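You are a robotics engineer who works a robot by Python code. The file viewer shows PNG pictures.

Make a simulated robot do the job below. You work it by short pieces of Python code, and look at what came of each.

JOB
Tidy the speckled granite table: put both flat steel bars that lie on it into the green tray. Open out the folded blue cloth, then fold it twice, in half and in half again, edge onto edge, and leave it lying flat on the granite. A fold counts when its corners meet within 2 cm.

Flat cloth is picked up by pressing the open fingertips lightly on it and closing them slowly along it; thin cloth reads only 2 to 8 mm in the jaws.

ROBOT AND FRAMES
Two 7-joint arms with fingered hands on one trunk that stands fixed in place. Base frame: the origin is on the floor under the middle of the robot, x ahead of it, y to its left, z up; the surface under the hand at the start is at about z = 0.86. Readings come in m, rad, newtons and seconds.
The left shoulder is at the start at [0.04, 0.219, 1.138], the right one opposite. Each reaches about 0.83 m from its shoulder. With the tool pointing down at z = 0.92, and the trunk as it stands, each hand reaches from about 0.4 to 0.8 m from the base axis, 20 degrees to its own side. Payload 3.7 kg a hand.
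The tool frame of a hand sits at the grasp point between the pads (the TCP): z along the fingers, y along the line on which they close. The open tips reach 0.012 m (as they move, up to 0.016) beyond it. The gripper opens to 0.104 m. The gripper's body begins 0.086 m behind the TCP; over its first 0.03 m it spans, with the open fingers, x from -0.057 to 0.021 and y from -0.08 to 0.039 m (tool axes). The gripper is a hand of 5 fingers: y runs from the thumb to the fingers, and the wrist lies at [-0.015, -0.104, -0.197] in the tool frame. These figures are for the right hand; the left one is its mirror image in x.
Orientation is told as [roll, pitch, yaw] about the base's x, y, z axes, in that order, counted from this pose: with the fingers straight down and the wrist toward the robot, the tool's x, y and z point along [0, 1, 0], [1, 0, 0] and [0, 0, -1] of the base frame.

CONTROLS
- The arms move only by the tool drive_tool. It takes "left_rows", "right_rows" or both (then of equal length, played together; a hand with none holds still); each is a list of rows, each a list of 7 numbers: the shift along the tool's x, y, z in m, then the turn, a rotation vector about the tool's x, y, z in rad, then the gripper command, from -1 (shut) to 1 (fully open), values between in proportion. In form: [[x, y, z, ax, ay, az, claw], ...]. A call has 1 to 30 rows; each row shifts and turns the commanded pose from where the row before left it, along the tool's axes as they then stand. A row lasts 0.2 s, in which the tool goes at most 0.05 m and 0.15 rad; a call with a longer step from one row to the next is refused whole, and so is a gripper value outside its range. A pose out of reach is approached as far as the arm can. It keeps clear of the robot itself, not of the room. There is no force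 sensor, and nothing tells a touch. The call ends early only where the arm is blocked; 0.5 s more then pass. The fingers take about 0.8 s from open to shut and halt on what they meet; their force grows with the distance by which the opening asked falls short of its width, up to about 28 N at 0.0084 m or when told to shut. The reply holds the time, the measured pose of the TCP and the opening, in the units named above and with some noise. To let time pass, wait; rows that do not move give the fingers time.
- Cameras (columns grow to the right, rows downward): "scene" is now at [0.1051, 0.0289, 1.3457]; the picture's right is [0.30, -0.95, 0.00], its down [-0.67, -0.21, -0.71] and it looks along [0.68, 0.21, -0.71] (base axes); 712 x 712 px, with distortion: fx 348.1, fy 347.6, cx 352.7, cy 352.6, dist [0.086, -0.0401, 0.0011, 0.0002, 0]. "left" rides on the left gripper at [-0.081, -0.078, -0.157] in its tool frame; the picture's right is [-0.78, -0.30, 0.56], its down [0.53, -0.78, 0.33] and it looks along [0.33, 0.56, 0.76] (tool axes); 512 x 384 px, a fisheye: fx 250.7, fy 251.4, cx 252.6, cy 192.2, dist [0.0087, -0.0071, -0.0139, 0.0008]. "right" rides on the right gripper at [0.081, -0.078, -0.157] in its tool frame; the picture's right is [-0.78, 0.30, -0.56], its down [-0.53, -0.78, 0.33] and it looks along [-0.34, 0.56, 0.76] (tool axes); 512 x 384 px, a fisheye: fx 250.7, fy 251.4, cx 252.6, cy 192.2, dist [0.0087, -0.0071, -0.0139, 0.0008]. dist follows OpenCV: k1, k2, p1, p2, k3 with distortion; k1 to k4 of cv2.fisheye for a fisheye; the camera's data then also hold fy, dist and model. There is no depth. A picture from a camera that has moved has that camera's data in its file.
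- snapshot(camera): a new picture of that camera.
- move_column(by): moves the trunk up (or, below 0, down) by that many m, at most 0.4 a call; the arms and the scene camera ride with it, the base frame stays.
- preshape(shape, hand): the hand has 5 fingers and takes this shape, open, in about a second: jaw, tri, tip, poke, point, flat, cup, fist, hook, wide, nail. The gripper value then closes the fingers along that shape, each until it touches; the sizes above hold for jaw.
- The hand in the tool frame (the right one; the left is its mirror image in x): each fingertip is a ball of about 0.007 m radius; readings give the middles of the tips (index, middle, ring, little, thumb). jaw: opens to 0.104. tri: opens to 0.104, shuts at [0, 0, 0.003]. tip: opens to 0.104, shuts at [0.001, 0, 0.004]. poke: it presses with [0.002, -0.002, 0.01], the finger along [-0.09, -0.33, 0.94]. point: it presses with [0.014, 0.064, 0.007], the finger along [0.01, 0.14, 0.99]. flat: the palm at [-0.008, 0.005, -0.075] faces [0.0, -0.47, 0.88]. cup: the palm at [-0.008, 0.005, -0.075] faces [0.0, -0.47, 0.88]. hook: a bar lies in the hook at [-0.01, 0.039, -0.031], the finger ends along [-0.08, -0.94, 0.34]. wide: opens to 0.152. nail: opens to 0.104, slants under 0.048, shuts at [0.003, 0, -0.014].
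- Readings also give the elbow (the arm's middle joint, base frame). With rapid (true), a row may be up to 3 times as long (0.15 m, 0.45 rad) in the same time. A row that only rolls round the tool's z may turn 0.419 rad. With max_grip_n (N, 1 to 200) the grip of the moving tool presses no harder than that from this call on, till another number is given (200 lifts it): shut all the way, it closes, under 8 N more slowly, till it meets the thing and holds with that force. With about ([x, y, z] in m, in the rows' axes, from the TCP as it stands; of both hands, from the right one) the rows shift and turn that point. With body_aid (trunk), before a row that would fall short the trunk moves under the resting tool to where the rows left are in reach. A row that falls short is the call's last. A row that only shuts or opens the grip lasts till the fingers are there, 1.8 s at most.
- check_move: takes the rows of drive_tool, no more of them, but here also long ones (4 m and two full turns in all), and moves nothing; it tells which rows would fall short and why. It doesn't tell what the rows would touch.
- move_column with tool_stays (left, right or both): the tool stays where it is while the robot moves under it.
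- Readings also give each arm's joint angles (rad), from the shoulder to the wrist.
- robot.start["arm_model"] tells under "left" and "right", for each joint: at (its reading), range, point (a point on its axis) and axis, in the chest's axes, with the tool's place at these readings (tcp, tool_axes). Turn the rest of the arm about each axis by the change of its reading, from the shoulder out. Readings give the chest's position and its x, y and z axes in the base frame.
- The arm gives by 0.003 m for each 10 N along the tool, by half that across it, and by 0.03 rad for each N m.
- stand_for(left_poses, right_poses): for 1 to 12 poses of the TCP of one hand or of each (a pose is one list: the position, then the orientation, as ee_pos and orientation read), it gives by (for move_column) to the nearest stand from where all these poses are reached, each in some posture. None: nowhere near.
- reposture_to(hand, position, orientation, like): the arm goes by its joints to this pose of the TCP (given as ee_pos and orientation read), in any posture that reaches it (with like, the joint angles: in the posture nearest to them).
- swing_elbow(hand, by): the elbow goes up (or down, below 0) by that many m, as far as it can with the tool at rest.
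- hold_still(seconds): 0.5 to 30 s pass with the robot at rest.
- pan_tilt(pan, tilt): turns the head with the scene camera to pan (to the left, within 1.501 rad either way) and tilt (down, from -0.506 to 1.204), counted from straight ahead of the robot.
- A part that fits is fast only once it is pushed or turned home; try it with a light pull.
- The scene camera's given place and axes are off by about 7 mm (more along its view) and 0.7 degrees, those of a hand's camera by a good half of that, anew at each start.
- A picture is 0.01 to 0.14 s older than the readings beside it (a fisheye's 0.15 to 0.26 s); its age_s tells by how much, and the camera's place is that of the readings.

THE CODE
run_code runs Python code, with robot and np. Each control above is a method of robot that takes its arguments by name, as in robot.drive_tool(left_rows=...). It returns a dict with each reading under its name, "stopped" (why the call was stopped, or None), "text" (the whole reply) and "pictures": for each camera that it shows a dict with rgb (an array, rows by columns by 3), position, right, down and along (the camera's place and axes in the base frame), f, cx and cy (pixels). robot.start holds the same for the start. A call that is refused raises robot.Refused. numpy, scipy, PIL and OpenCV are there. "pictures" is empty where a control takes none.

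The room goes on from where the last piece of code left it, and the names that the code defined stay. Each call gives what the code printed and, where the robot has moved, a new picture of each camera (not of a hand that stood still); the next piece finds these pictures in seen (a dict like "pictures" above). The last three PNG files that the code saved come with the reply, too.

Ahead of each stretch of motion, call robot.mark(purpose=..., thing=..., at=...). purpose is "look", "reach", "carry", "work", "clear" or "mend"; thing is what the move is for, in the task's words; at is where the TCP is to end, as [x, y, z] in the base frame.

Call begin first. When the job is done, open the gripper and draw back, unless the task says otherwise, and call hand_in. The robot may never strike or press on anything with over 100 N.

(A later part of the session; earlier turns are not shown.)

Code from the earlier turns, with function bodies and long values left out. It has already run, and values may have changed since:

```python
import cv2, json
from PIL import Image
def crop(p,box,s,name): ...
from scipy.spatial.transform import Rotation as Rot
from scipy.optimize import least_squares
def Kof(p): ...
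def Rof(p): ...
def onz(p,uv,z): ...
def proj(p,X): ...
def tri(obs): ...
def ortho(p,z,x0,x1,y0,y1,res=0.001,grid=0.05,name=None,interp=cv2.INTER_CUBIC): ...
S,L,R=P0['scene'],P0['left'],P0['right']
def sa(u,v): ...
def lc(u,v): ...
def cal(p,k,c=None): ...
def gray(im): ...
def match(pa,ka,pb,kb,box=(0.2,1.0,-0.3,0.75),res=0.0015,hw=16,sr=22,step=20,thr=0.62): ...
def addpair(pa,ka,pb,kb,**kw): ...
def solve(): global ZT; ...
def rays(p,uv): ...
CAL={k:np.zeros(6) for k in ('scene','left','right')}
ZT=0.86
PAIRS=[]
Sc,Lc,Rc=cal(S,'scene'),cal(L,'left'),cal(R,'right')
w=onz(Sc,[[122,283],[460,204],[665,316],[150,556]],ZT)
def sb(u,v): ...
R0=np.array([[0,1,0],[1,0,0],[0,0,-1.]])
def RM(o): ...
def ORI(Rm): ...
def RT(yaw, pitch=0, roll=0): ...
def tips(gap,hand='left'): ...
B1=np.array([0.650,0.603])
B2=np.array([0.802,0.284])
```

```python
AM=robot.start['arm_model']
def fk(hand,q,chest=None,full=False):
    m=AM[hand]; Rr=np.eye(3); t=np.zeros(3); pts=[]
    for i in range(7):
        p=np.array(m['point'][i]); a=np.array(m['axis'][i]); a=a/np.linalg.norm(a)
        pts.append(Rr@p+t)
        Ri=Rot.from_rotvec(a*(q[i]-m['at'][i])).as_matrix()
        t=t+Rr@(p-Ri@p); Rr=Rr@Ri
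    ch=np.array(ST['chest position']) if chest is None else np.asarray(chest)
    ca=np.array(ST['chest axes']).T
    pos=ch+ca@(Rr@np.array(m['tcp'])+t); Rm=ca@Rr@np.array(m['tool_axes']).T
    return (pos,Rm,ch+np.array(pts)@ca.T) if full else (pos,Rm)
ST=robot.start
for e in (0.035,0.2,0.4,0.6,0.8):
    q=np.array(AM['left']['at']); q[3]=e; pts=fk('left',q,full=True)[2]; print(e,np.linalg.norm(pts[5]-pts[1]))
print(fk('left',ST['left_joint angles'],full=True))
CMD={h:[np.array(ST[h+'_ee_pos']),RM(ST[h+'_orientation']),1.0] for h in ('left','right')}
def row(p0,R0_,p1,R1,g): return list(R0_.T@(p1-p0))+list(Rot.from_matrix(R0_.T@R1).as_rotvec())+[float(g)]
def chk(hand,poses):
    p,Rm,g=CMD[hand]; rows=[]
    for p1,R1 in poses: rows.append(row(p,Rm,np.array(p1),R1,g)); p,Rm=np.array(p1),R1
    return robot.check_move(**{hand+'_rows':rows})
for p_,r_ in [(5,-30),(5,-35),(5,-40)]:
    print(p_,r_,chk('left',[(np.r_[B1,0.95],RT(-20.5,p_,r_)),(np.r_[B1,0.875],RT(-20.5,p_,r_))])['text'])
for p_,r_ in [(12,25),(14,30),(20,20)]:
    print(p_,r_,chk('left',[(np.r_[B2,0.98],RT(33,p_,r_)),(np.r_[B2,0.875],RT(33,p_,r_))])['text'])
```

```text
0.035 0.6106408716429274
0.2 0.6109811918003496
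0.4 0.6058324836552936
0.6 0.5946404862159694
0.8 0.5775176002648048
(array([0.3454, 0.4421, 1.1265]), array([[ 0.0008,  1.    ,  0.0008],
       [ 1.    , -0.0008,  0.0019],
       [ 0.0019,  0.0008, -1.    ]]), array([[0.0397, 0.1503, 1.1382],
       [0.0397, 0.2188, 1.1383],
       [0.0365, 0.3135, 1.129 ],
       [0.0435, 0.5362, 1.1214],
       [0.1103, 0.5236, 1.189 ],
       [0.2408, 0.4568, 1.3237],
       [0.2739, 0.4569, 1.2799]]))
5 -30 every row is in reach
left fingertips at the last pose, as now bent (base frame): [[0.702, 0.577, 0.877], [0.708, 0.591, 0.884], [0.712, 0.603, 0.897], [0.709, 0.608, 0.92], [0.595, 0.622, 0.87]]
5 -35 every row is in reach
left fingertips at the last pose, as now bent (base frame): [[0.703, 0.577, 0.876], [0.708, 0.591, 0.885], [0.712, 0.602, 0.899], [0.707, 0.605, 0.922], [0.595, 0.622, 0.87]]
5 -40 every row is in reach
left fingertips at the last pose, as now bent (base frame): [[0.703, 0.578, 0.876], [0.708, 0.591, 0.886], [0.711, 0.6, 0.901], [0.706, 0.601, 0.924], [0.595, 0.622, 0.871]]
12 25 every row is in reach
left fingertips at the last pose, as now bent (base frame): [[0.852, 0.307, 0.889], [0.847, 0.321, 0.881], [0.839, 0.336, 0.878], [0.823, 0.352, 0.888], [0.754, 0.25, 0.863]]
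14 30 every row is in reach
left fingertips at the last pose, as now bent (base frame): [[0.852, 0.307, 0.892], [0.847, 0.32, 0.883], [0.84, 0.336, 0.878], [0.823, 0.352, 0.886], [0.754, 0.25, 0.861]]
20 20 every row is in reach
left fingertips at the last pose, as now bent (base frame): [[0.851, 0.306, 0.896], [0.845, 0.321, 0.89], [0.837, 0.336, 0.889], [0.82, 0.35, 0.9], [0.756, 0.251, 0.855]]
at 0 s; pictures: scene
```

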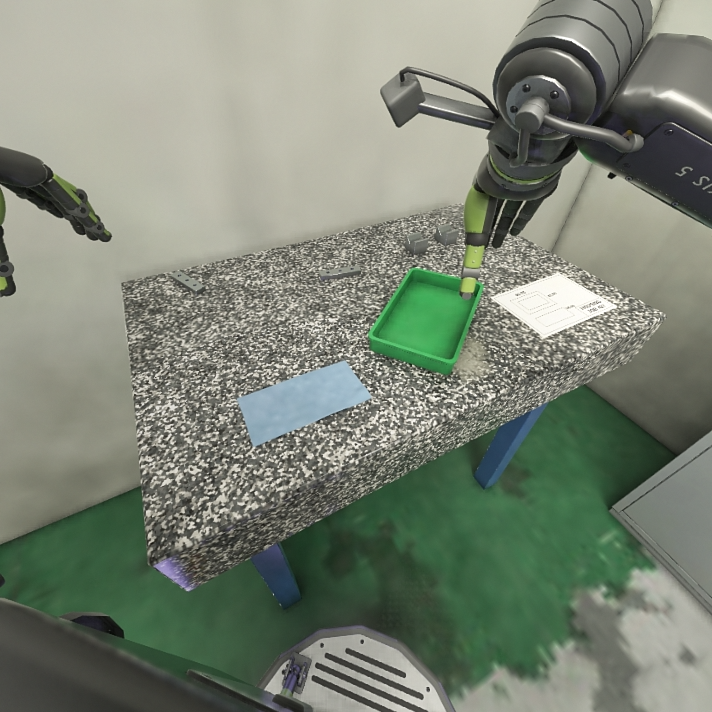

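```python
from scipy.spatial.transform import Slerp
from scipy.ndimage import gaussian_filter1d
def dense(hand,wps,blend=0.25,start=None):
    p,Rm,g=CMD[hand] if start is None else start
    P=[np.array(p)];Rs=[Rm];G=[g];V=[]
    for w in wps:
        P.append(np.array(w[0],float)); Rs.append(Rs[-1] if w[1] is None else w[1]); G.append(G[-1] if w[2] is None else w[2]); V.append(w[3] if len(w)>3 else 0.04)
    T=[0.]
    for i in range(len(V)):
        ang=Rot.from_matrix(Rs[i].T@Rs[i+1]).magnitude()
        T.append(T[-1]+max(np.linalg.norm(P[i+1]-P[i])/V[i],ang/0.125,abs(G[i+1]-G[i])/0.5,1e-3))
    T=np.array(T); pad=1.5; t=np.arange(-pad,T[-1]+pad,0.02); tc=np.clip(t,0,T[-1])
    pos=np.stack([np.interp(tc,T,np.array(P)[:,k]) for k in range(3)],1)
    q=Slerp(T,Rot.from_matrix(Rs))(tc).as_quat()
    for i in range(1,len(q)):
        if q[i]@q[i-1]<0:q[i]*=-1
    gg=np.interp(tc,T,G); s=0.5/0.02
    pos=gaussian_filter1d(pos,s,axis=0,mode='nearest');q=gaussian_filter1d(q,s,axis=0,mode='nearest')
    t0,t1=-0.5,T[-1]+0.5
    def sample(n):
        out=[]
        for k in range(1,n+1):
            if k==n: out.append((P[-1],Rs[-1],G[-1])); break
            i=int(round((t0+(t1-t0)*k/n+pad)/0.02)); out.append((pos[i],Rot.from_quat(q[i]).as_matrix(),gg[i]))
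        return out
    return int(np.ceil(t1-t0)),sample
def torows(hand,poses):
    p,Rm,g=CMD[hand]; rows=[]
    for p1,R1,g1 in poses: rows.append(row(p,Rm,p1,R1,np.clip(g1,-1,1))); p,Rm=p1,R1
    return rows
def report(r,hands):
    for h in hands:
        e=np.array(r[h+'_ee_pos'])-CMD[h][0]; er=Rot.from_matrix(RM(r[h+'_orientation'])@CMD[h][1].T).as_rotvec()
        print(h,'pos',r[h+'_ee_pos'],'err mm',np.round(e*1000,1),'rot',np.round(er,3),'gap',r[h+'_finger_gap'],'q',r[h+'_joint angles'],'elbow',r[h+'_elbow'])
    print('stopped',r['stopped'],'clock',r['clock'],'chest',r['chest position'])
def play(poses,check=False,**kw):
    global ST
    n=len(next(iter(poses.values())))
    if check:
        step=int(np.ceil(n/30)); idx=list(range(n-1,-1,-step))[::-1]
        print(n,'rows:',robot.check_move(**{h+'_rows':torows(h,[v[i] for i in idx]) for h,v in poses.items()})['text']); return
    for a in range(0,n,30):
        r=robot.drive_tool(**{h+'_rows':torows(h,v[a:a+30]) for h,v in poses.items()},**kw)
        for h,v in poses.items(): CMD[h]=list(v[a:a+30][-1])
        ST=r
        if r['stopped']: print(r['text']); break
    report(r,poses.keys()); return r
def go(left=None,right=None,check=False,n=None,**kw):
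    d={h:dense(h,w) for h,w in (('left',left),('right',right)) if w}
    n=max([v[0] for v in d.values()]+[n or 0])
    return play({h:v[1](n) for h,v in d.items()},check,**kw)
def G(gap): return 2*gap/0.104-1
def tipsw(h,r=None):
    r=r or ST; return np.array(r[h+'_ee_pos'])+np.array(r[h+'_fingertips'])@RM(r[h+'_orientation']).T
Rb1=RT(-20.5,5,-33)
wl=[([0.56,0.565,1.02],RT(-17,4,-27),G(0.065)),([0.640,0.595,0.93],Rb1,G(0.055))]
wr=[([0.40,-0.06,1.0],RT(70),G(0.06))]
go(wl,wr,check=True)
```

```text
11 rows: right hand would fall short: row 11 (row 11: joint 7 at its end (1 is at the shoulder); short by 0.008 m and 0.052 rad; another posture of the arm reaches the last pose; with body_aid the robot looks for a place from which the rows are in reach)
left fingertips at the last pose, as now bent (base frame): [[0.692, 0.569, 0.932], [0.698, 0.583, 0.94], [0.702, 0.594, 0.953], [0.698, 0.598, 0.976], [0.584, 0.614, 0.925]]
right fingertips at the last pose, as now bent (base frame): [[0.414, -0.005, 0.998], [0.43, -0.01, 0.997], [0.446, -0.016, 1.001], [0.459, -0.023, 1.02], [0.379, -0.117, 0.998]]
at 0 s; pictures: scene
```

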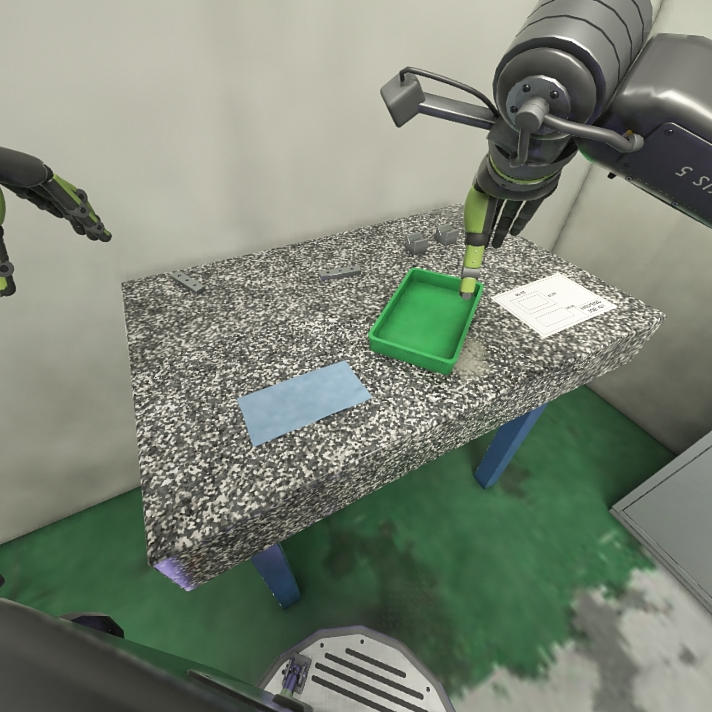

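```python
def first(t): return t.split('\n')[0]
for yaw in (30,45,55,70,90):
    print(yaw,first(chk('right',[([0.42,-0.06,1.0],RT(min(yaw,50))),([0.46,0.125,0.90],RT(yaw)),([0.46,0.125,0.87],RT(yaw)),([0.53,0.19,0.96],RT(yaw)),([0.59,0.26,0.87],RT(yaw,10,-10))])['text']))
for yaw in (-45,-20,0,20,45,90,135):
    print('L',yaw,first(chk('left',[([0.55,0.35,0.95],RT(yaw)),([0.53,0.32,0.87],RT(yaw)),([0.46,0.25,0.96],RT(yaw)),([0.39,0.18,0.87],RT(yaw)),([0.33,0.25,0.87],RT(yaw))])['text']))
wr=[([0.41,-0.06,1.0],RT(50),G(0.06))]
go(wl,wr,check=True)
```

```text
30 every row is in reach
45 right hand would fall short: row 5 (row 5: joint 7 at its end (1 is at the shoulder); short by 0.011 m and 0.017 rad; another posture of the arm reaches the last pose; with body_aid the robot looks for a place from which the rows are in reach)
55 right hand would fall short: row 5 (row 5: joint 7 at its end (1 is at the shoulder); short by 0.079 m and 0.157 rad; no clear posture reaches the last pose from here; it does with the tool turned by [0.105, -0.506, -0.122] rad about the base axes; with body_aid the robot looks for a place from which the rows are in reach)
70 right hand would fall short: row 4, 5 (row 4: joint 7 at its end (1 is at the shoulder); short by 0.107 m and 0.0 rad; no clear posture reaches the last pose from here; with body_aid the robot looks for a place from which the rows are in reach)
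90 right hand would fall short: row 2, 3, 4, 5 (row 2: joint 7 at its end (1 is at the shoulder); short by 0.104 m and 0.349 rad; no clear posture reaches the last pose from here; with body_aid the robot looks for a place from which the rows are in reach)
L -45 every row is in reach
L -20 left hand would fall short: row 5 (row 5: joint 4 at its end (1 is at the shoulder); short by 0.019 m and 0.0 rad; the last pose is in reach with the trunk moved by 0.05 m; with body_aid the robot looks for a place from which the rows are in reach)
L 0 left hand would fall short: row 5 (row 5: joint 4 at its end (1 is at the shoulder); short by 0.052 m and 0.0 rad; the last pose is in reach with the trunk moved by -0.2 m; with body_aid the robot looks for a place from which the rows are in reach)
L 20 left hand would fall short: row 5 (row 5: joint 4 at its end (1 is at the shoulder); short by 0.046 m and 0.0 rad; the last pose is in reach with the trunk moved by -0.2 m; with body_aid the robot looks for a place from which the rows are in reach)
L 45 left hand would fall short: row 5 (row 5: joint 4 at its end (1 is at the shoulder); short by 0.012 m and 0.0 rad; the last pose is in reach with the trunk moved by 0.05 m; with body_aid the robot looks for a place from which the rows are in reach)
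L 90 left hand would fall short: row 2, 3, 4, 5 (row 2: joint 1, 2 at its end (1 is at the shoulder); short by 0.062 m and 0.0 rad; another posture of the arm reaches the last pose; with body_aid the robot looks for a place from which the rows are in reach)
L 135 left hand would fall short: row 4, 5 (row 4: joint 3, 7 at its end (1 is at the shoulder); short by 0.121 m and 0.0 rad; another posture of the arm reaches the last pose; with body_aid the robot looks for a place from which the rows are in reach)
11 rows: every row is in reach
left fingertips at the last pose, as now bent (base frame): [[0.692, 0.569, 0.932], [0.698, 0.583, 0.94], [0.702, 0.594, 0.953], [0.698, 0.598, 0.976], [0.584, 0.614, 0.925]]
right fingertips at the last pose, as now bent (base frame): [[0.442, -0.013, 0.997], [0.456, -0.024, 0.996], [0.469, -0.034, 1.0], [0.479, -0.046, 1.019], [0.372, -0.107, 0.998]]
at 0 s; pictures: scene
```

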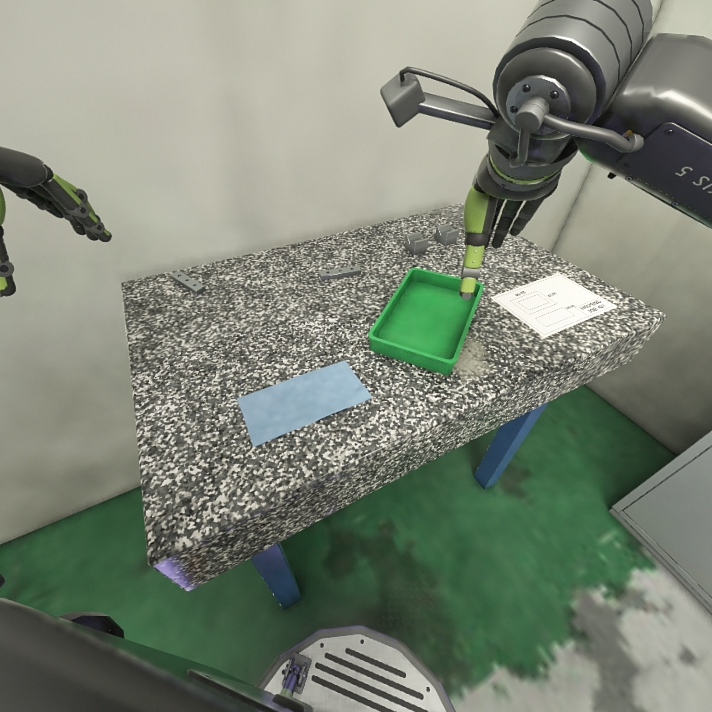

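```python
wr=[([0.40,-0.06,1.0],RT(50),G(0.06))]
robot.mark(purpose='reach',thing='first flat steel bar',at=[0.650,0.603,0.875])
r=go(wl,wr)
def snap(k,delay=True):
    return robot.snapshot(camera=k)['pictures'][k]
```

```text
left pos [0.6404, 0.5934, 0.9321] err mm [ 0.4 -1.6  2.1] rot [ 0.007 -0.001 -0.003] gap 0.0542 q [-1.129, 2.246, 0.424, 0.97, 2.393, -0.229, -0.866] elbow [0.2347, 0.459, 1.2087]
right pos [0.3997, -0.0614, 0.9993] err mm [-0.3 -1.4 -0.7] rot [-0.001 -0.001  0.004] gap 0.0606 q [1.438, 0.768, -1.183, 2.19, -1.806, 1.307, -2.606] elbow [0.2779, -0.4242, 1.1132]
stopped None clock 3.5 chest [0.0022, 0.0007, 1.1351]
at 3 s; pictures: scene, right, left
```

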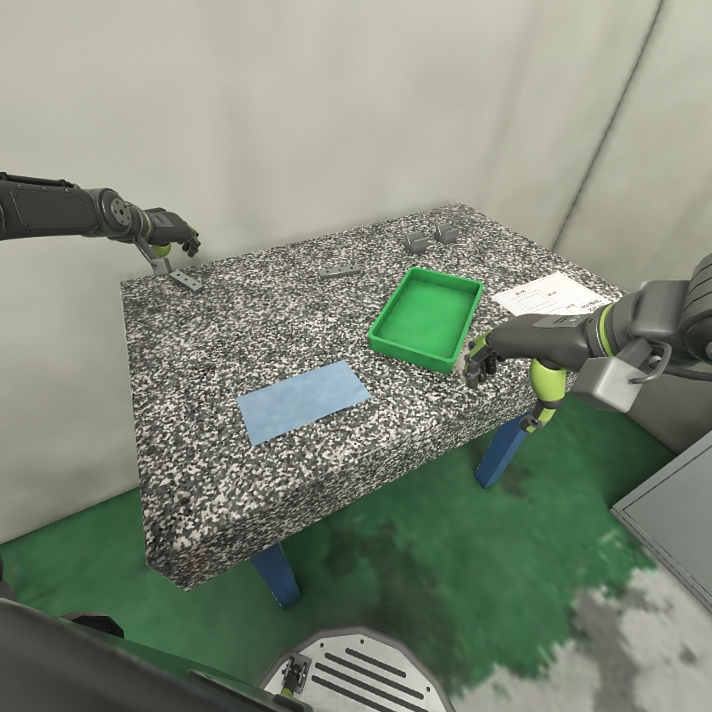

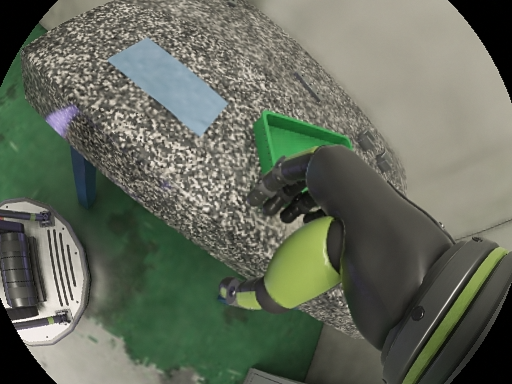

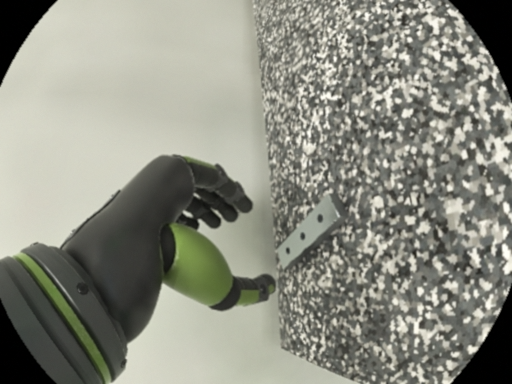

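```python
S1,L1,R1=snap('scene'),snap('left'),snap('right')
addpair(S1,'scene',L1,'left',box=(0.35,0.9,0.2,0.75),sr=10,step=12);addpair(S1,'scene',R1,'right',sr=10);addpair(L,'left',L1,'left',box=(0.35,0.9,0.2,0.75),sr=10,step=12);addpair(R,'right',R1,'right',sr=10)
addpair(S,'scene',S1,'scene',sr=6,step=30)
solve()
ortho(cal(L1,'left'),ZT+0.011,0.58,0.72,0.52,0.70,res=0.0002,grid=0.02,name='a.png')
ortho(cal(S,'scene'),ZT+0.011,0.58,0.72,0.52,0.70,res=0.0002,grid=0.02,name='b.png')
crop(R1,(95,25,245,150),7,'c.png')
```

```text
scene left 261
scene right 287
left left 205
right right 188
scene scene 176
scene left 337 med err mm 0.12170001886080155
scene right 255 med err mm 0.16113960571992078
left right 231 med err mm 0.16865783758385824
scene left 261 med err mm 0.18160358459100848
scene right 287 med err mm 0.2228335789634823
left left 205 med err mm 0.218508317292385
right right 188 med err mm 0.25292203003001135
scene scene 176 med err mm 0.06544387580879063
{'scene': array([ 0.0011,  0.0062,  0.0111, -0.0072, -0.0002, -0.0034]), 'left': array([ 0.003 , -0.0046, -0.0042, -0.0019,  0.0082, -0.0008]), 'right': array([ 0.0023, -0.0001,  0.0043, -0.0025,  0.0001, -0.0013])} 0.8617271045321624 sd z 0.0015191906194732734
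at 3 s; pictures: a.png, b.png, c.png
```

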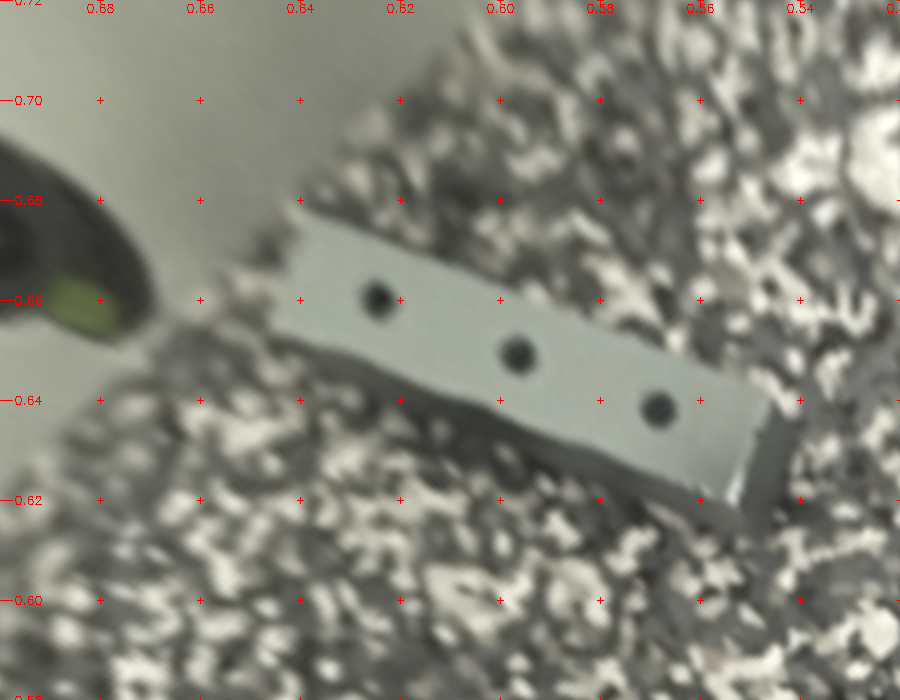

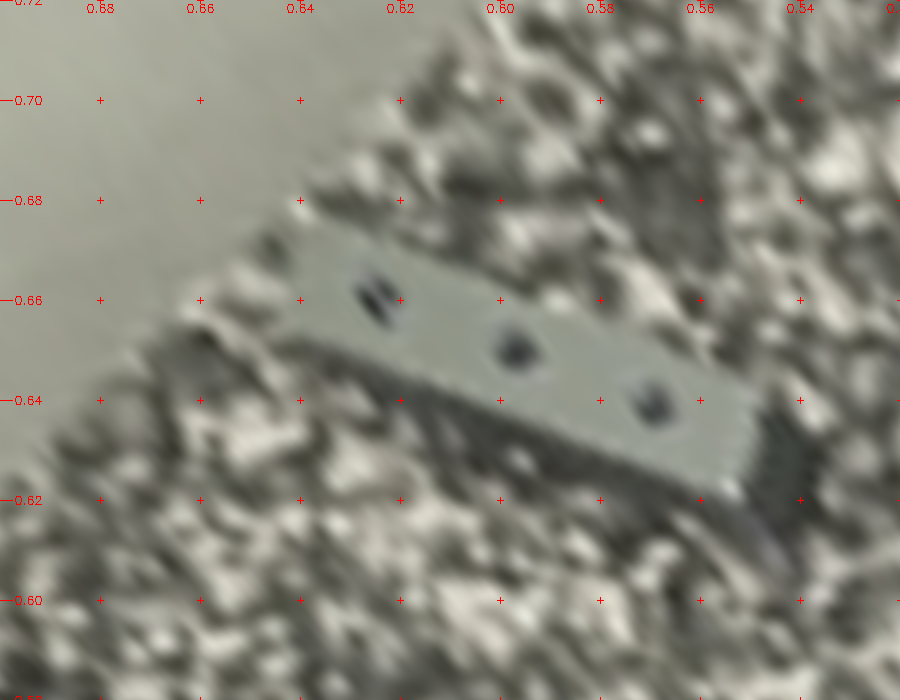

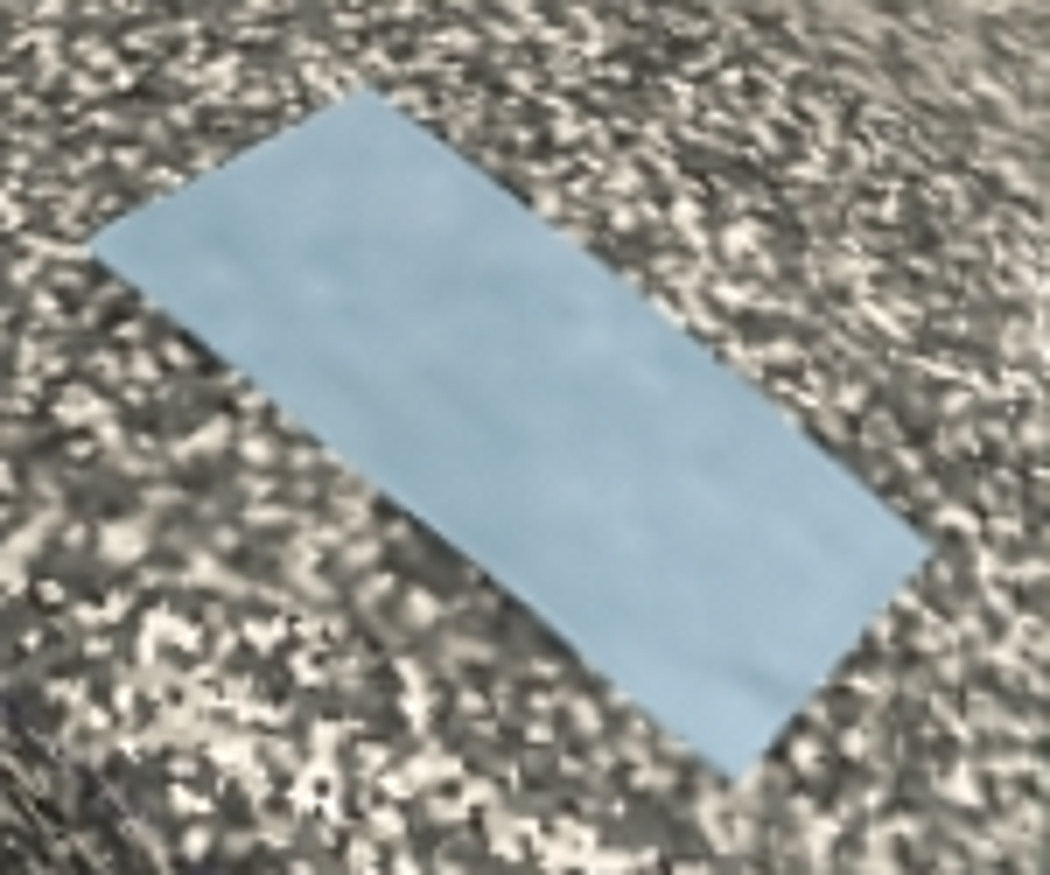

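```python
print(np.array(ST['left_fingertips']),np.array(ST['right_fingertips']),tipsw('left'),sep='\n')
r=robot.snapshot(camera='left'); print(r['text'])
```

```text
[[-0.0064  0.0342  0.0039]
 [ 0.0112  0.0345  0.0043]
 [ 0.0265  0.0355  0.0005]
 [ 0.0417  0.0362 -0.0125]
 [ 0.0002 -0.0346  0.0033]]
[[ 0.0057  0.0371  0.0035]
 [-0.0119  0.0386  0.0039]
 [-0.0267  0.0371  0.0002]
 [-0.0428  0.0411 -0.0123]
 [ 0.0007 -0.0383  0.0034]]
[[0.6717 0.5782 0.9283]
 [0.6765 0.5923 0.9376]
 [0.6803 0.6023 0.9493]
 [0.6813 0.6078 0.9685]
 [0.6091 0.6074 0.9265]]
taken
at 3 s; pictures: none, as the robot has not moved
```

```python
def off(h): return np.array(ST[h+'_ee_pos'])-CMD[h][0]
def graspz(Rm,gap,hand='left',clear=0.0003):
    t=tips(gap,hand); t[:,2]+=0.0003
    return ZT+0.007+clear-(t@Rm.T)[:,2].min()
Rb1=RT(-21.4,5,-33); l1=np.array([np.cos(np.radians(68.6)),np.sin(np.radians(68.6)),0])
pb1=np.r_[0.649,0.5965,graspz(Rb1,0.03)]+0.002*l1; print(pb1)
o=off('left')
go([(pb1-o+[0,0,0.022],Rb1,G(0.044),0.025),(pb1-o,None,None,0.012)])
print(tipsw('left')-[0,0,ZT])
```

```text
[0.6497 0.5984 0.8737]
left pos [0.6406, 0.5952, 0.9182] err mm [-8.7 -4.8 46.6] rot [ 0.007 -0.001  0.013] gap 0.0443 q [-1.148, 2.299, 0.311, 0.948, 2.808, -0.18, -1.178] elbow [0.2446, 0.4522, 1.2083]
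stopped None clock 4.3 chest [0.0038, 0.002, 1.136]
[[0.6659 0.5824 0.052 ]
 [0.6714 0.5953 0.0619]
 [0.6761 0.6057 0.0736]
 [0.6788 0.6113 0.0924]
 [0.6151 0.6057 0.0527]]
at 4 s; pictures: scene, left
```

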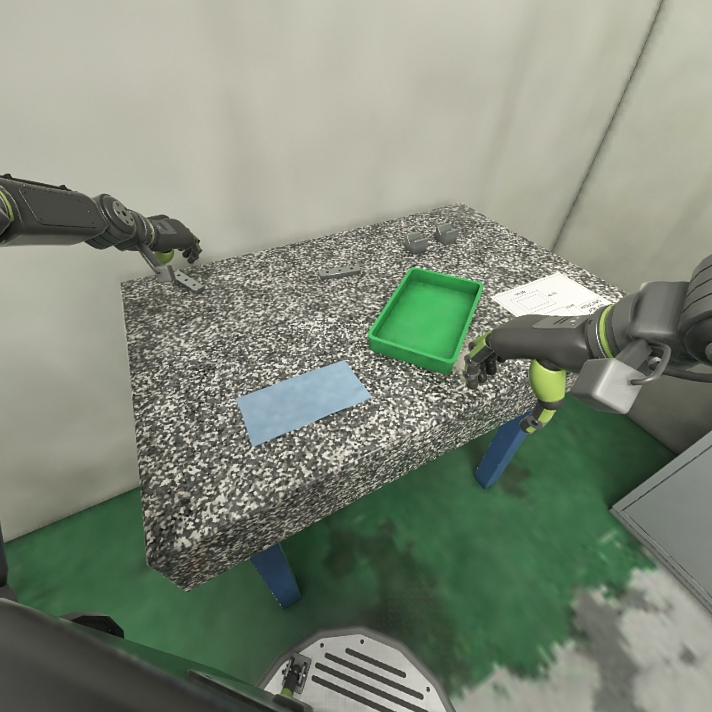

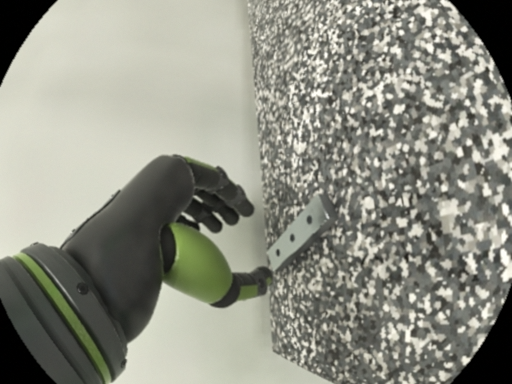

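```python
print(ST['text'])
def sync(h): CMD[h][0]=np.array(ST[h+'_ee_pos']); CMD[h][1]=RM(ST[h+'_orientation'])
sync('left')
print(chk('left',[(pb1+[0,0,0.022],Rb1),(pb1,Rb1)])['text'])
from scipy.optimize import minimize
def ik(hand,p,Rm,q0,w=0.003,chest=None):
    rg=np.array(AM[hand]['range']); q0=np.clip(q0,rg[:,0]+1e-3,rg[:,1]-1e-3)
    def f(q):
        a,b=fk(hand,q,chest); return np.r_[(a-p),0.2*Rot.from_matrix(b@Rm.T).as_rotvec(),w*(q-q0)]
    s=least_squares(f,q0,bounds=(rg[:,0],rg[:,1])); return s.x,np.linalg.norm(s.fun[:6])
def iks(hand,p,Rm,n=30,chest=None):
    rg=np.array(AM[hand]['range']); rs=np.random.RandomState(0); out=[]
    for i in range(n):
        q,e=ik(hand,p,Rm,rg[:,0]+(rg[:,1]-rg[:,0])*rs.rand(7),w=0.0005,chest=chest)
        if e<0.002: out.append(q)
    for q in sorted(out,key=lambda q:q[0]): print(np.round(q,2),'elbow',np.round(fk(hand,q,chest,True)[2][3],2))
iks('left',pb1,Rb1)
```

```text
clock: 4.3
left_ee_pos: [0.6406, 0.5952, 0.9182]
left_orientation: [0.583, -0.086, -0.361]
left_finger_gap: 0.0443
left_shape: jaw
left_fingertips: [[-0.0063, 0.0277, 0.0041], [0.0108, 0.0291, 0.0036], [0.0267, 0.0309, 0.0002], [0.0421, 0.033, -0.012], [-0.0001, -0.0278, 0.0016]]
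left_joint angles: [-1.148, 2.299, 0.311, 0.948, 2.808, -0.18, -1.178]
left_elbow: [0.2446, 0.4522, 1.2083]
left hand out of reach, approached as far as the arm can: row 2 (row 2: joint 1, 5 at its end (1 is at the shoulder); short by 0.016 m and 0.0 rad)
right_ee_pos: [0.3998, -0.0617, 0.9994]
right_orientation: [-0.003, 0.003, 0.874]
right_finger_gap: 0.0606
right_shape: jaw
right_fingertips: [[0.0057, 0.0371, 0.0035], [-0.0119, 0.0386, 0.0039], [-0.0267, 0.0371, 0.0002], [-0.0428, 0.0411, -0.0123], [0.0007, -0.0383, 0.0034]]
right_joint angles: [1.436, 0.77, -1.185, 2.19, -1.808, 1.307, -2.606]
right_elbow: [0.2779, -0.4242, 1.1132]
left joints allow a turn about the tool's z of: [0.0, -0.349]
trunk travel left (down, up): [-0.375, 0.096]
chest position: [0.0038, 0.002, 1.136]
chest axes: [[1.0, 0.0, -0.0021], [0.0, 1.0, -0.0013], [0.0021, 0.0013, 1.0]]
head pan, tilt: [0.305, 0.784]
left hand would fall short: row 1, 2 (row 1: joint 1, 5 at its end (1 is at the shoulder); short by 0.023 m and 0.017 rad; another posture of the arm reaches the last pose; with body_aid the robot looks for a place from which the rows are in reach)
left fingertips at the last pose, as now bent (base frame): [[0.676, 0.584, 0.87], [0.681, 0.597, 0.879], [0.686, 0.607, 0.891], [0.689, 0.613, 0.91], [0.625, 0.608, 0.87]]
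[ 0.9   0.74 -0.18  0.79  0.79 -0.85 -1.01] elbow [0.24 0.43 1.  ]
[ 0.9   0.76 -0.23  0.79  0.82 -0.84 -0.99] elbow [0.24 0.43 1.01]
[ 0.91  0.57  0.24  0.79  0.49 -0.96 -1.19] elbow [0.26 0.4  0.99]
[ 0.91  0.76 -0.24  0.79 -2.31  0.83  2.16] elbow [0.24 0.43 1.01]
[ 0.91  0.77 -0.25  0.79  0.84 -0.83 -0.98] elbow [0.24 0.44 1.01]
[ 0.93  0.51  0.4   0.79  0.36 -0.99 -1.27] elbow [0.27 0.38 0.99]
[ 0.94  0.48  0.46  0.79  0.32 -1.   -1.3 ] elbow [0.28 0.37 0.99]
[ 0.97  0.44  0.57  0.79  0.23 -1.01 -1.36] elbow [0.28 0.36 0.99]
[ 0.99  0.88 -0.64  0.79  1.08 -0.71 -0.87] elbow [0.23 0.46 1.03]
[ 1.    0.89 -0.69  0.79  1.11 -0.7  -0.85] elbow [0.23 0.46 1.04]
[1.19 0.27 1.19 0.78 2.86 1.   1.43] elbow [0.32 0.32 1.03]
[1.19 0.27 1.19 0.78 2.86 1.   1.43] elbow [0.32 0.32 1.03]
[1.19 0.27 1.19 0.78 2.86 1.   1.43] elbow [0.32 0.32 1.03]
[ 1.32  0.24  1.47  0.79 -0.5  -0.95 -1.86] elbow [0.34 0.31 1.06]
[1.4  0.24 1.66 0.78 2.49 0.91 1.2 ] elbow [0.34 0.31 1.08]
[ 1.45  0.99 -1.77  0.79  1.75 -0.4  -0.78] elbow [0.23 0.47 1.11]
[ 1.57  0.96 -2.04  0.79 -1.16  0.33  2.3 ] elbow [0.24 0.47 1.13]
[ 1.65  0.34  2.25  0.79 -1.13 -0.69 -2.19] elbow [0.34 0.34 1.15]
[1.75 0.44 2.56 0.79 1.72 0.54 0.88] elbow [0.32 0.36 1.17]
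[1.75 0.44 2.57 0.79 1.72 0.54 0.88] elbow [0.32 0.36 1.17]
[1.75 0.44 2.57 0.79 1.72 0.54 0.88] elbow [0.32 0.36 1.17]
[ 1.75  0.87 -2.57  0.79 -0.36  0.22  1.87] elbow [0.26 0.45 1.16]
at 4 s; pictures: scene
```

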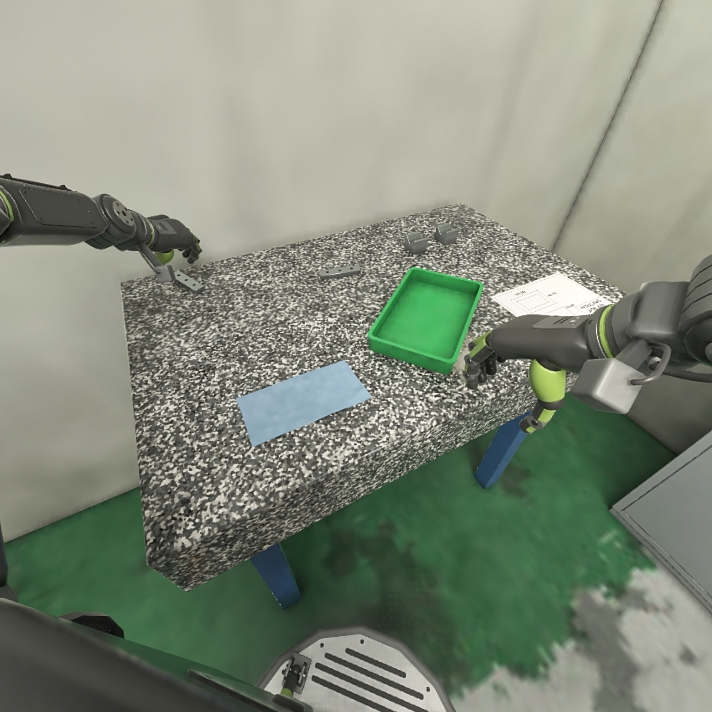

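```python
robot.mark(purpose='reach',thing='first flat steel bar',at=[float(v) for v in pb1])
ST=robot.move_column(by=-0.09,tool_stays='both'); report(ST,['left','right'])
sync('left');sync('right')
print(chk('left',[(pb1+[0,0,0.022],Rb1),(pb1,Rb1),(pb1+[-0.01,-0.01,0.05],Rb1)])['text'])
```

```text
left pos [0.6415, 0.5957, 0.9191] err mm [0.9 0.5 0.9] rot [0. 0. 0.] gap 0.0468 q [-0.929, 2.365, 0.152, 0.955, 2.829, -0.319, -1.117] elbow [0.2352, 0.4392, 1.1666]
right pos [0.4009, -0.0618, 1.0] err mm [ 0.9 -1.8  0. ] rot [-0.003 -0.001  0.001] gap 0.0606 q [1.614, 0.709, -1.075, 2.08, -1.602, 1.449, -2.625] elbow [0.2903, -0.4126, 1.0692]
stopped None clock 6.2 chest [0.0013, 0.0025, 1.0486]
every row is in reach
left fingertips at the last pose, as now bent (base frame): [[0.667, 0.573, 0.919], [0.671, 0.587, 0.928], [0.675, 0.598, 0.94], [0.678, 0.603, 0.959], [0.612, 0.6, 0.918]]
at 6 s; pictures: scene
```

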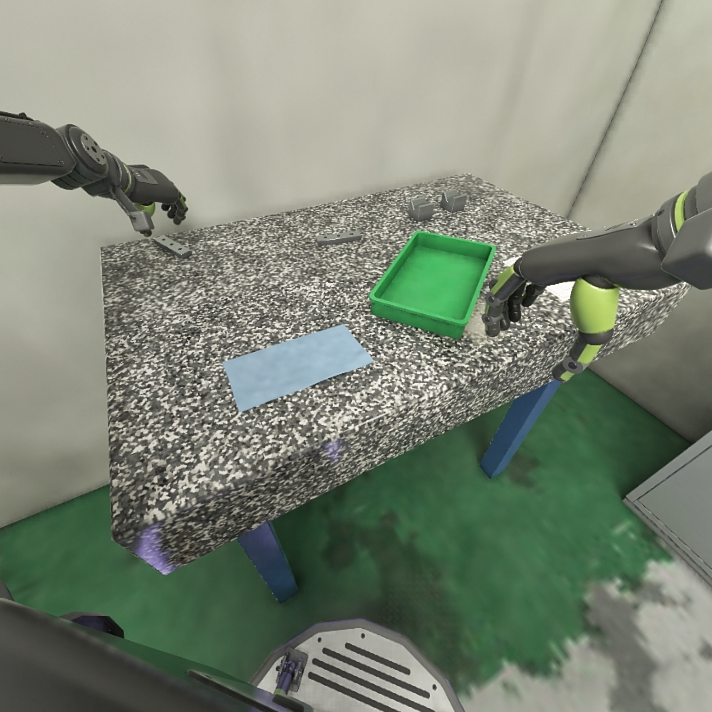

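```python
S2=seen['scene']
go([(pb1+[0,0,0.022],Rb1,G(0.044),0.02),(pb1,None,None,0.012)])
print(ST['text']); print(tipsw('left')-[0,0,ZT])
```

```text
left pos [0.6489, 0.5955, 0.875] err mm [-0.8 -2.9  1.3] rot [-0.005 -0.001 -0.003] gap 0.0438 q [-1.098, 2.297, 0.37, 0.88, 2.677, -0.316, -1.094] elbow [0.2386, 0.4502, 1.1284]
stopped None clock 7.6 chest [0.0026, 0.0003, 1.0474]
clock: 7.6
left_ee_pos: [0.6489, 0.5955, 0.875]
left_orientation: [0.572, -0.09, -0.376]
left_finger_gap: 0.0438
left_shape: jaw
left_fingertips: [[-0.0057, 0.0293, 0.0047], [0.0113, 0.0286, 0.0042], [0.0263, 0.0301, -0.0003], [0.0417, 0.0326, -0.0125], [0.0011, -0.0299, 0.0027]]
left_joint angles: [-1.098, 2.297, 0.37, 0.88, 2.677, -0.316, -1.094]
left_elbow: [0.2386, 0.4502, 1.1284]
right_ee_pos: [0.4005, -0.0618, 1.0002]
right_orientation: [-0.003, 0.002, 0.874]
right_finger_gap: 0.0606
right_shape: jaw
right_fingertips: [[0.0057, 0.0371, 0.0035], [-0.0119, 0.0386, 0.0039], [-0.0267, 0.0371, 0.0002], [-0.0428, 0.0411, -0.0123], [0.0007, -0.0383, 0.0034]]
right_joint angles: [1.62, 0.705, -1.075, 2.075, -1.599, 1.452, -2.625]
right_elbow: [0.2909, -0.4075, 1.0714]
left joints allow a turn about the tool's z of: [0.175, -0.349]
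trunk travel left (down, up): [-0.285, 0.186]
chest position: [0.0026, 0.0003, 1.0474]
chest axes: [[1.0, 0.0, -0.0013], [0.0, 1.0, -0.0007], [0.0013, 0.0007, 1.0]]
head pan, tilt: [0.305, 0.784]
[[0.6758 0.5825 0.0089]
 [0.6795 0.5961 0.0184]
 [0.6836 0.6054 0.0304]
 [0.6867 0.611  0.0492]
 [0.6222 0.6086 0.0089]]
at 8 s; pictures: scene, left
```

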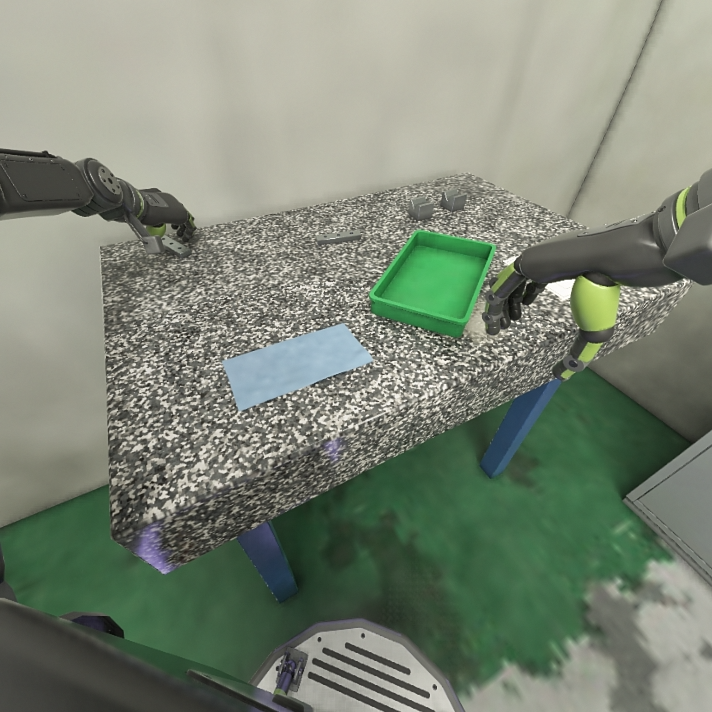

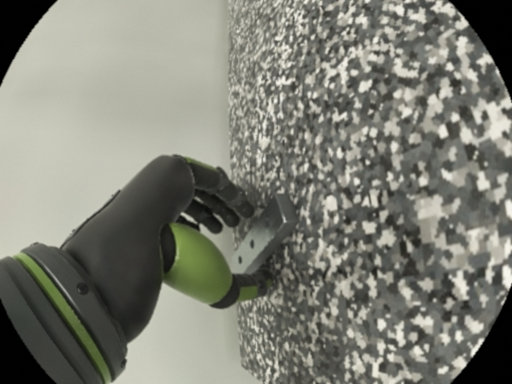

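```python
L2=snap('left'); S2=snap('scene')
addpair(L1,'left',L2,'left',box=(0.48,0.8,0.3,0.7),res=0.0008,sr=10,step=16)
addpair(S,'scene',L2,'left',box=(0.45,0.8,0.3,0.7),res=0.001,sr=10,step=14)
addpair(S,'scene',S2,'scene',sr=6,step=30)
solve()
print(tipsw('left')-[0,0,ZT])
im=L2['rgb'].copy(); im=cv2.resize(im[130:330,170:330],None,fx=5,fy=5,interpolation=cv2.INTER_CUBIC)
for u in proj(cal(L2,'left'),tipsw('left')): cv2.circle(im,tuple(((u-[170,130]+.5)*5).astype(int)),48,(255,0,0),1)
Image.fromarray(im).save('a.png')
```

```text
left left 330
scene left 259
scene scene 172
scene left 337 med err mm 0.1336127982218379
scene right 255 med err mm 0.16523089280243153
left right 231 med err mm 0.17719108704305042
scene left 261 med err mm 0.19002217980724223
scene right 287 med err mm 0.22097693322829023
left left 205 med err mm 0.23990063127755057
right right 188 med err mm 0.25044645508784813
scene scene 176 med err mm 0.06904487788419492
left left 330 med err mm 0.16257920805467102
scene left 259 med err mm 0.18307284521265876
scene scene 172 med err mm 0.12041785911444478
{'scene': array([ 0.0004,  0.0067,  0.011 , -0.0076,  0.0002, -0.0029]), 'left': array([ 0.0024, -0.0038, -0.0034, -0.002 ,  0.0095, -0.0003]), 'right': array([ 0.0016, -0.0001,  0.0047, -0.0029,  0.0001, -0.001 ])} 0.8603870861154457 sd z 0.0014056345649021127
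[[0.6758 0.5825 0.0102]
 [0.6795 0.5961 0.0198]
 [0.6836 0.6054 0.0317]
 [0.6867 0.611  0.0505]
 [0.6222 0.6086 0.0103]]
at 8 s; pictures: a.png
```

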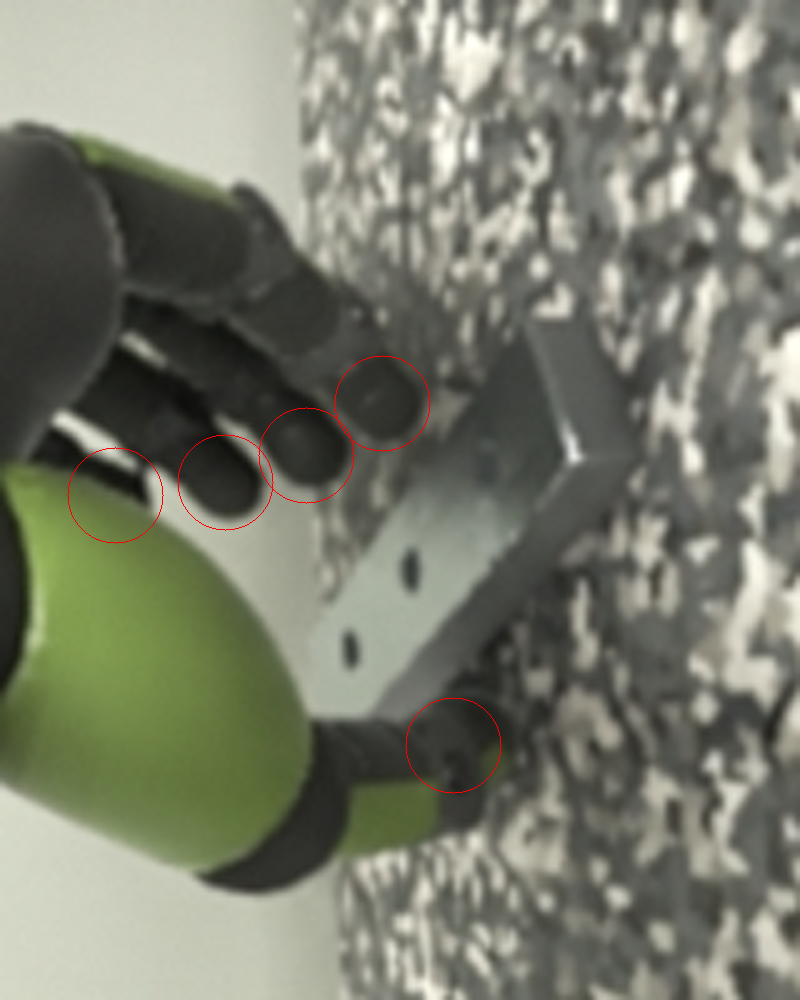

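```python
def seq(hand,lst,**kw):
    p,Rm,g=CMD[hand]; poses=[]
    for w in lst:
        p=p if w[0] is None else np.array(w[0],float); Rm=Rm if w[1] is None else w[1]; g=g if w[2] is None else w[2]; poses.append((p,Rm,g))
    return play({hand:poses},**kw)
p=CMD['left'][0]+0.002*l1+[0,0,-0.003]
seq('left',[(p,None,G(0.04)),(None,None,G(0.03)),(None,None,-1)],max_grip_n=20)
print(tipsw('left')-[0,0,ZT])
if 0.018<ST['left_finger_gap']<0.032:
    robot.mark(purpose='carry',thing='first flat steel bar',at=[0.70,0.07,0.885])
    seq('left',[(p+[0,0,0.006],None,None),(p+[-0.002,-0.002,0.02],None,None),(p+[-0.008,-0.006,0.04],None,None)])
    print(tipsw('left')-[0,0,ZT])
```

```text
left pos [0.6516, 0.5972, 0.873] err mm [ 1.1 -3.   2.3] rot [-0.006 -0.01  -0.005] gap 0.0238 q [-1.115, 2.293, 0.391, 0.867, 2.679, -0.312, -1.108] elbow [0.2431, 0.4521, 1.1271]
stopped None clock 9.1 chest [0.0025, 0.0, 1.0474]
[[0.6707 0.5871 0.0083]
 [0.6718 0.6004 0.0183]
 [0.6735 0.6128 0.0288]
 [0.6761 0.6192 0.0473]
 [0.6401 0.6025 0.0108]]
left pos [0.6418, 0.5926, 0.9089] err mm [-0.7 -1.6 -1.8] rot [-0.006 -0.001 -0.002] gap 0.0187 q [-0.963, 2.288, 0.319, 0.953, 2.553, -0.354, -0.979] elbow [0.2227, 0.4536, 1.1528]
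stopped None clock 10.8 chest [0.0022, 0.0016, 1.046]
[[0.6608 0.5828 0.0431]
 [0.6633 0.5969 0.0521]
 [0.6604 0.6096 0.0639]
 [0.663  0.6162 0.0829]
 [0.63   0.5991 0.0466]]
at 11 s; pictures: scene, left
```

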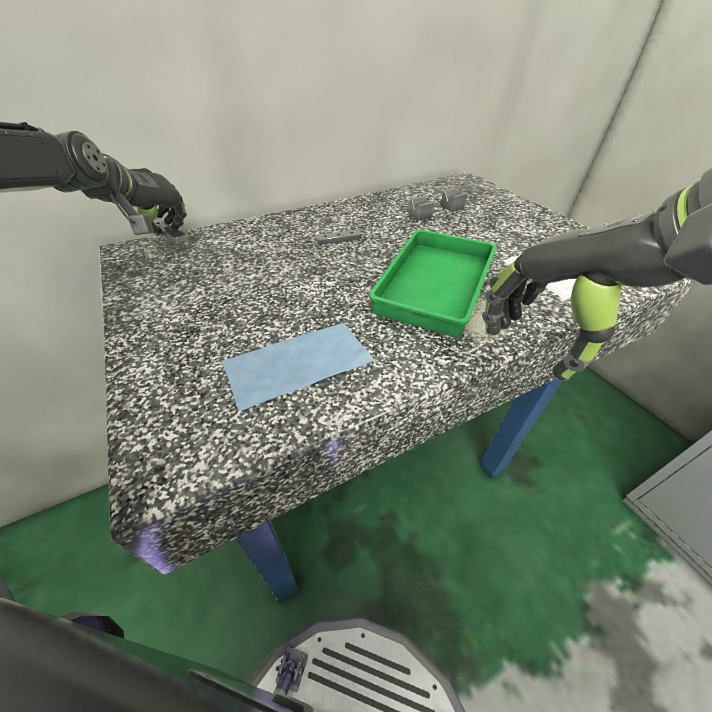

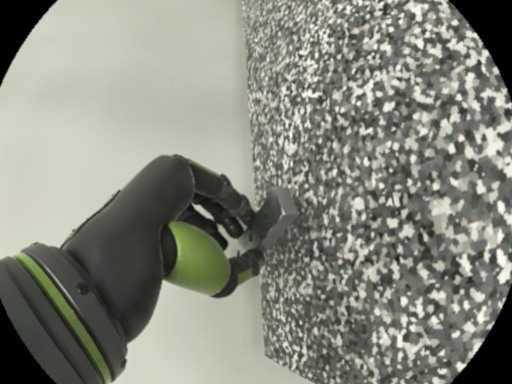

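```python
L3=snap('left'); r=robot.snapshot(camera='scene'); S3=r['pictures']['scene']
def showtips(p,h,box=(170,130,330,330),s=5,name='a.png',extra=None):
    im=cv2.resize(p['rgb'][box[1]:box[3],box[0]:box[2]],None,fx=s,fy=s,interpolation=cv2.INTER_CUBIC)
    for u in proj(cal(p,h),tipsw(h)): cv2.circle(im,tuple(((u-box[:2]+.5)*s).astype(int)),3,(255,0,0),1)
    if extra is not None:
        for u in proj(cal(p,h),extra): cv2.circle(im,tuple(((u-box[:2]+.5)*s).astype(int)),3,(255,255,0),-1)
    Image.fromarray(im).save(name)
showtips(L3,'left'); crop(S3,(120,180,220,270),8,'b.png')
print(ST['left_fingertips'])
```

```text
[[-0.0058, 0.0207, 0.005], [0.0111, 0.0187, 0.0048], [0.0268, 0.0124, 0.0002], [0.043, 0.0141, -0.0119], [0.0011, -0.0135, 0.0015]]
at 11 s; pictures: a.png, b.png
```

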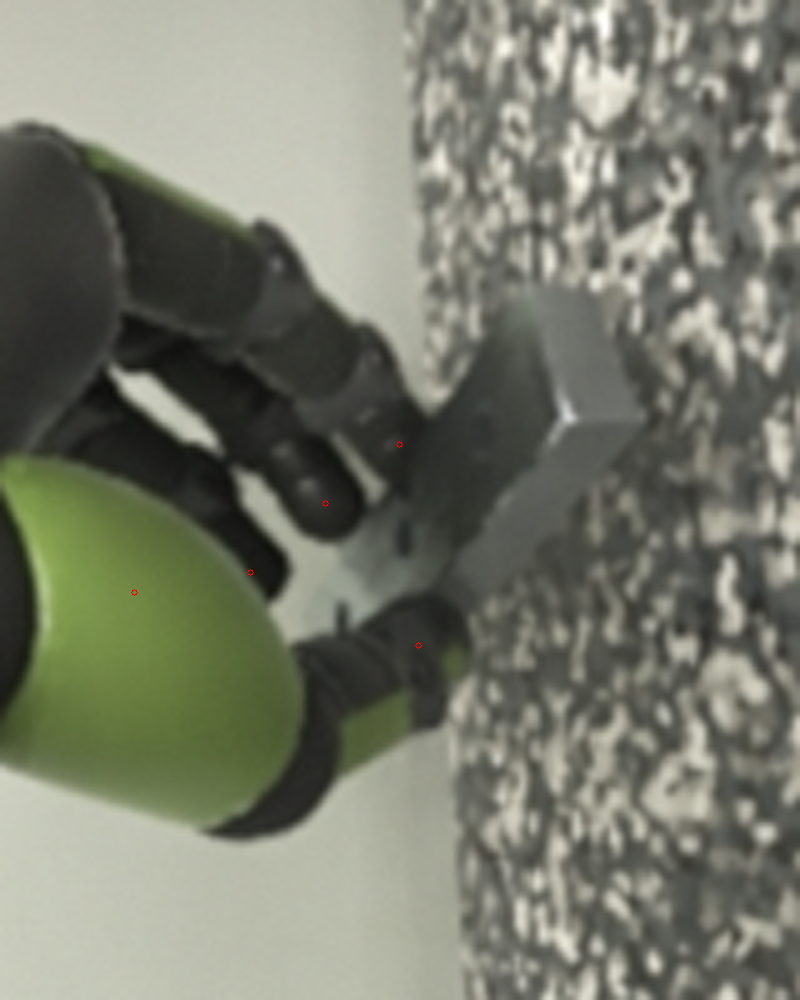

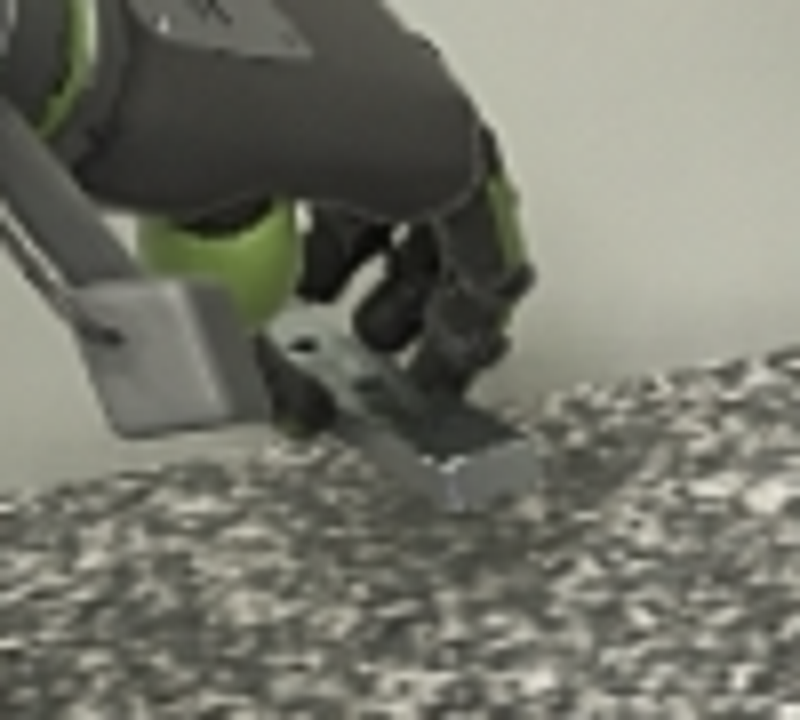

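```python
Sc=cal(S,'scene')
print(onz(Sc,[sb(211,464),sb(459,547),sb(338,266),sb(546,314)],ZT+0.035))
Rt1=RT(-67,5,-33); pt1=np.array([0.635,0.066,0.8785])
wl=[([0.625,0.52,0.945],RT(-28,5,-33),None,0.035),([0.63,0.12,0.955],Rt1,None,0.04),(pt1+[0,0,0.06],None,None,0.03),(pt1+[0,0,0.03],None,None,0.02)]
go(wl+[(pt1,None,None,0.012)],check=True)
```

```text
[[ 0.5756  0.142   0.8954]
 [ 0.5509 -0.0115  0.8954]
 [ 0.8224  0.1099  0.8954]
 [ 0.8031 -0.0444  0.8954]]
20 rows: left hand would fall short: row 15, 16, 17, 19 (row 15: joint 1, 2 at its end (1 is at the shoulder); short by 0.018 m and 0.0 rad; another posture of the arm reaches the last pose; with body_aid the robot looks for a place from which the rows are in reach)
left fingertips at the last pose, as now bent (base frame): [[0.639, 0.045, 0.875], [0.651, 0.053, 0.885], [0.658, 0.064, 0.896], [0.665, 0.066, 0.915], [0.63, 0.077, 0.878]]
at 11 s; pictures: scene
```

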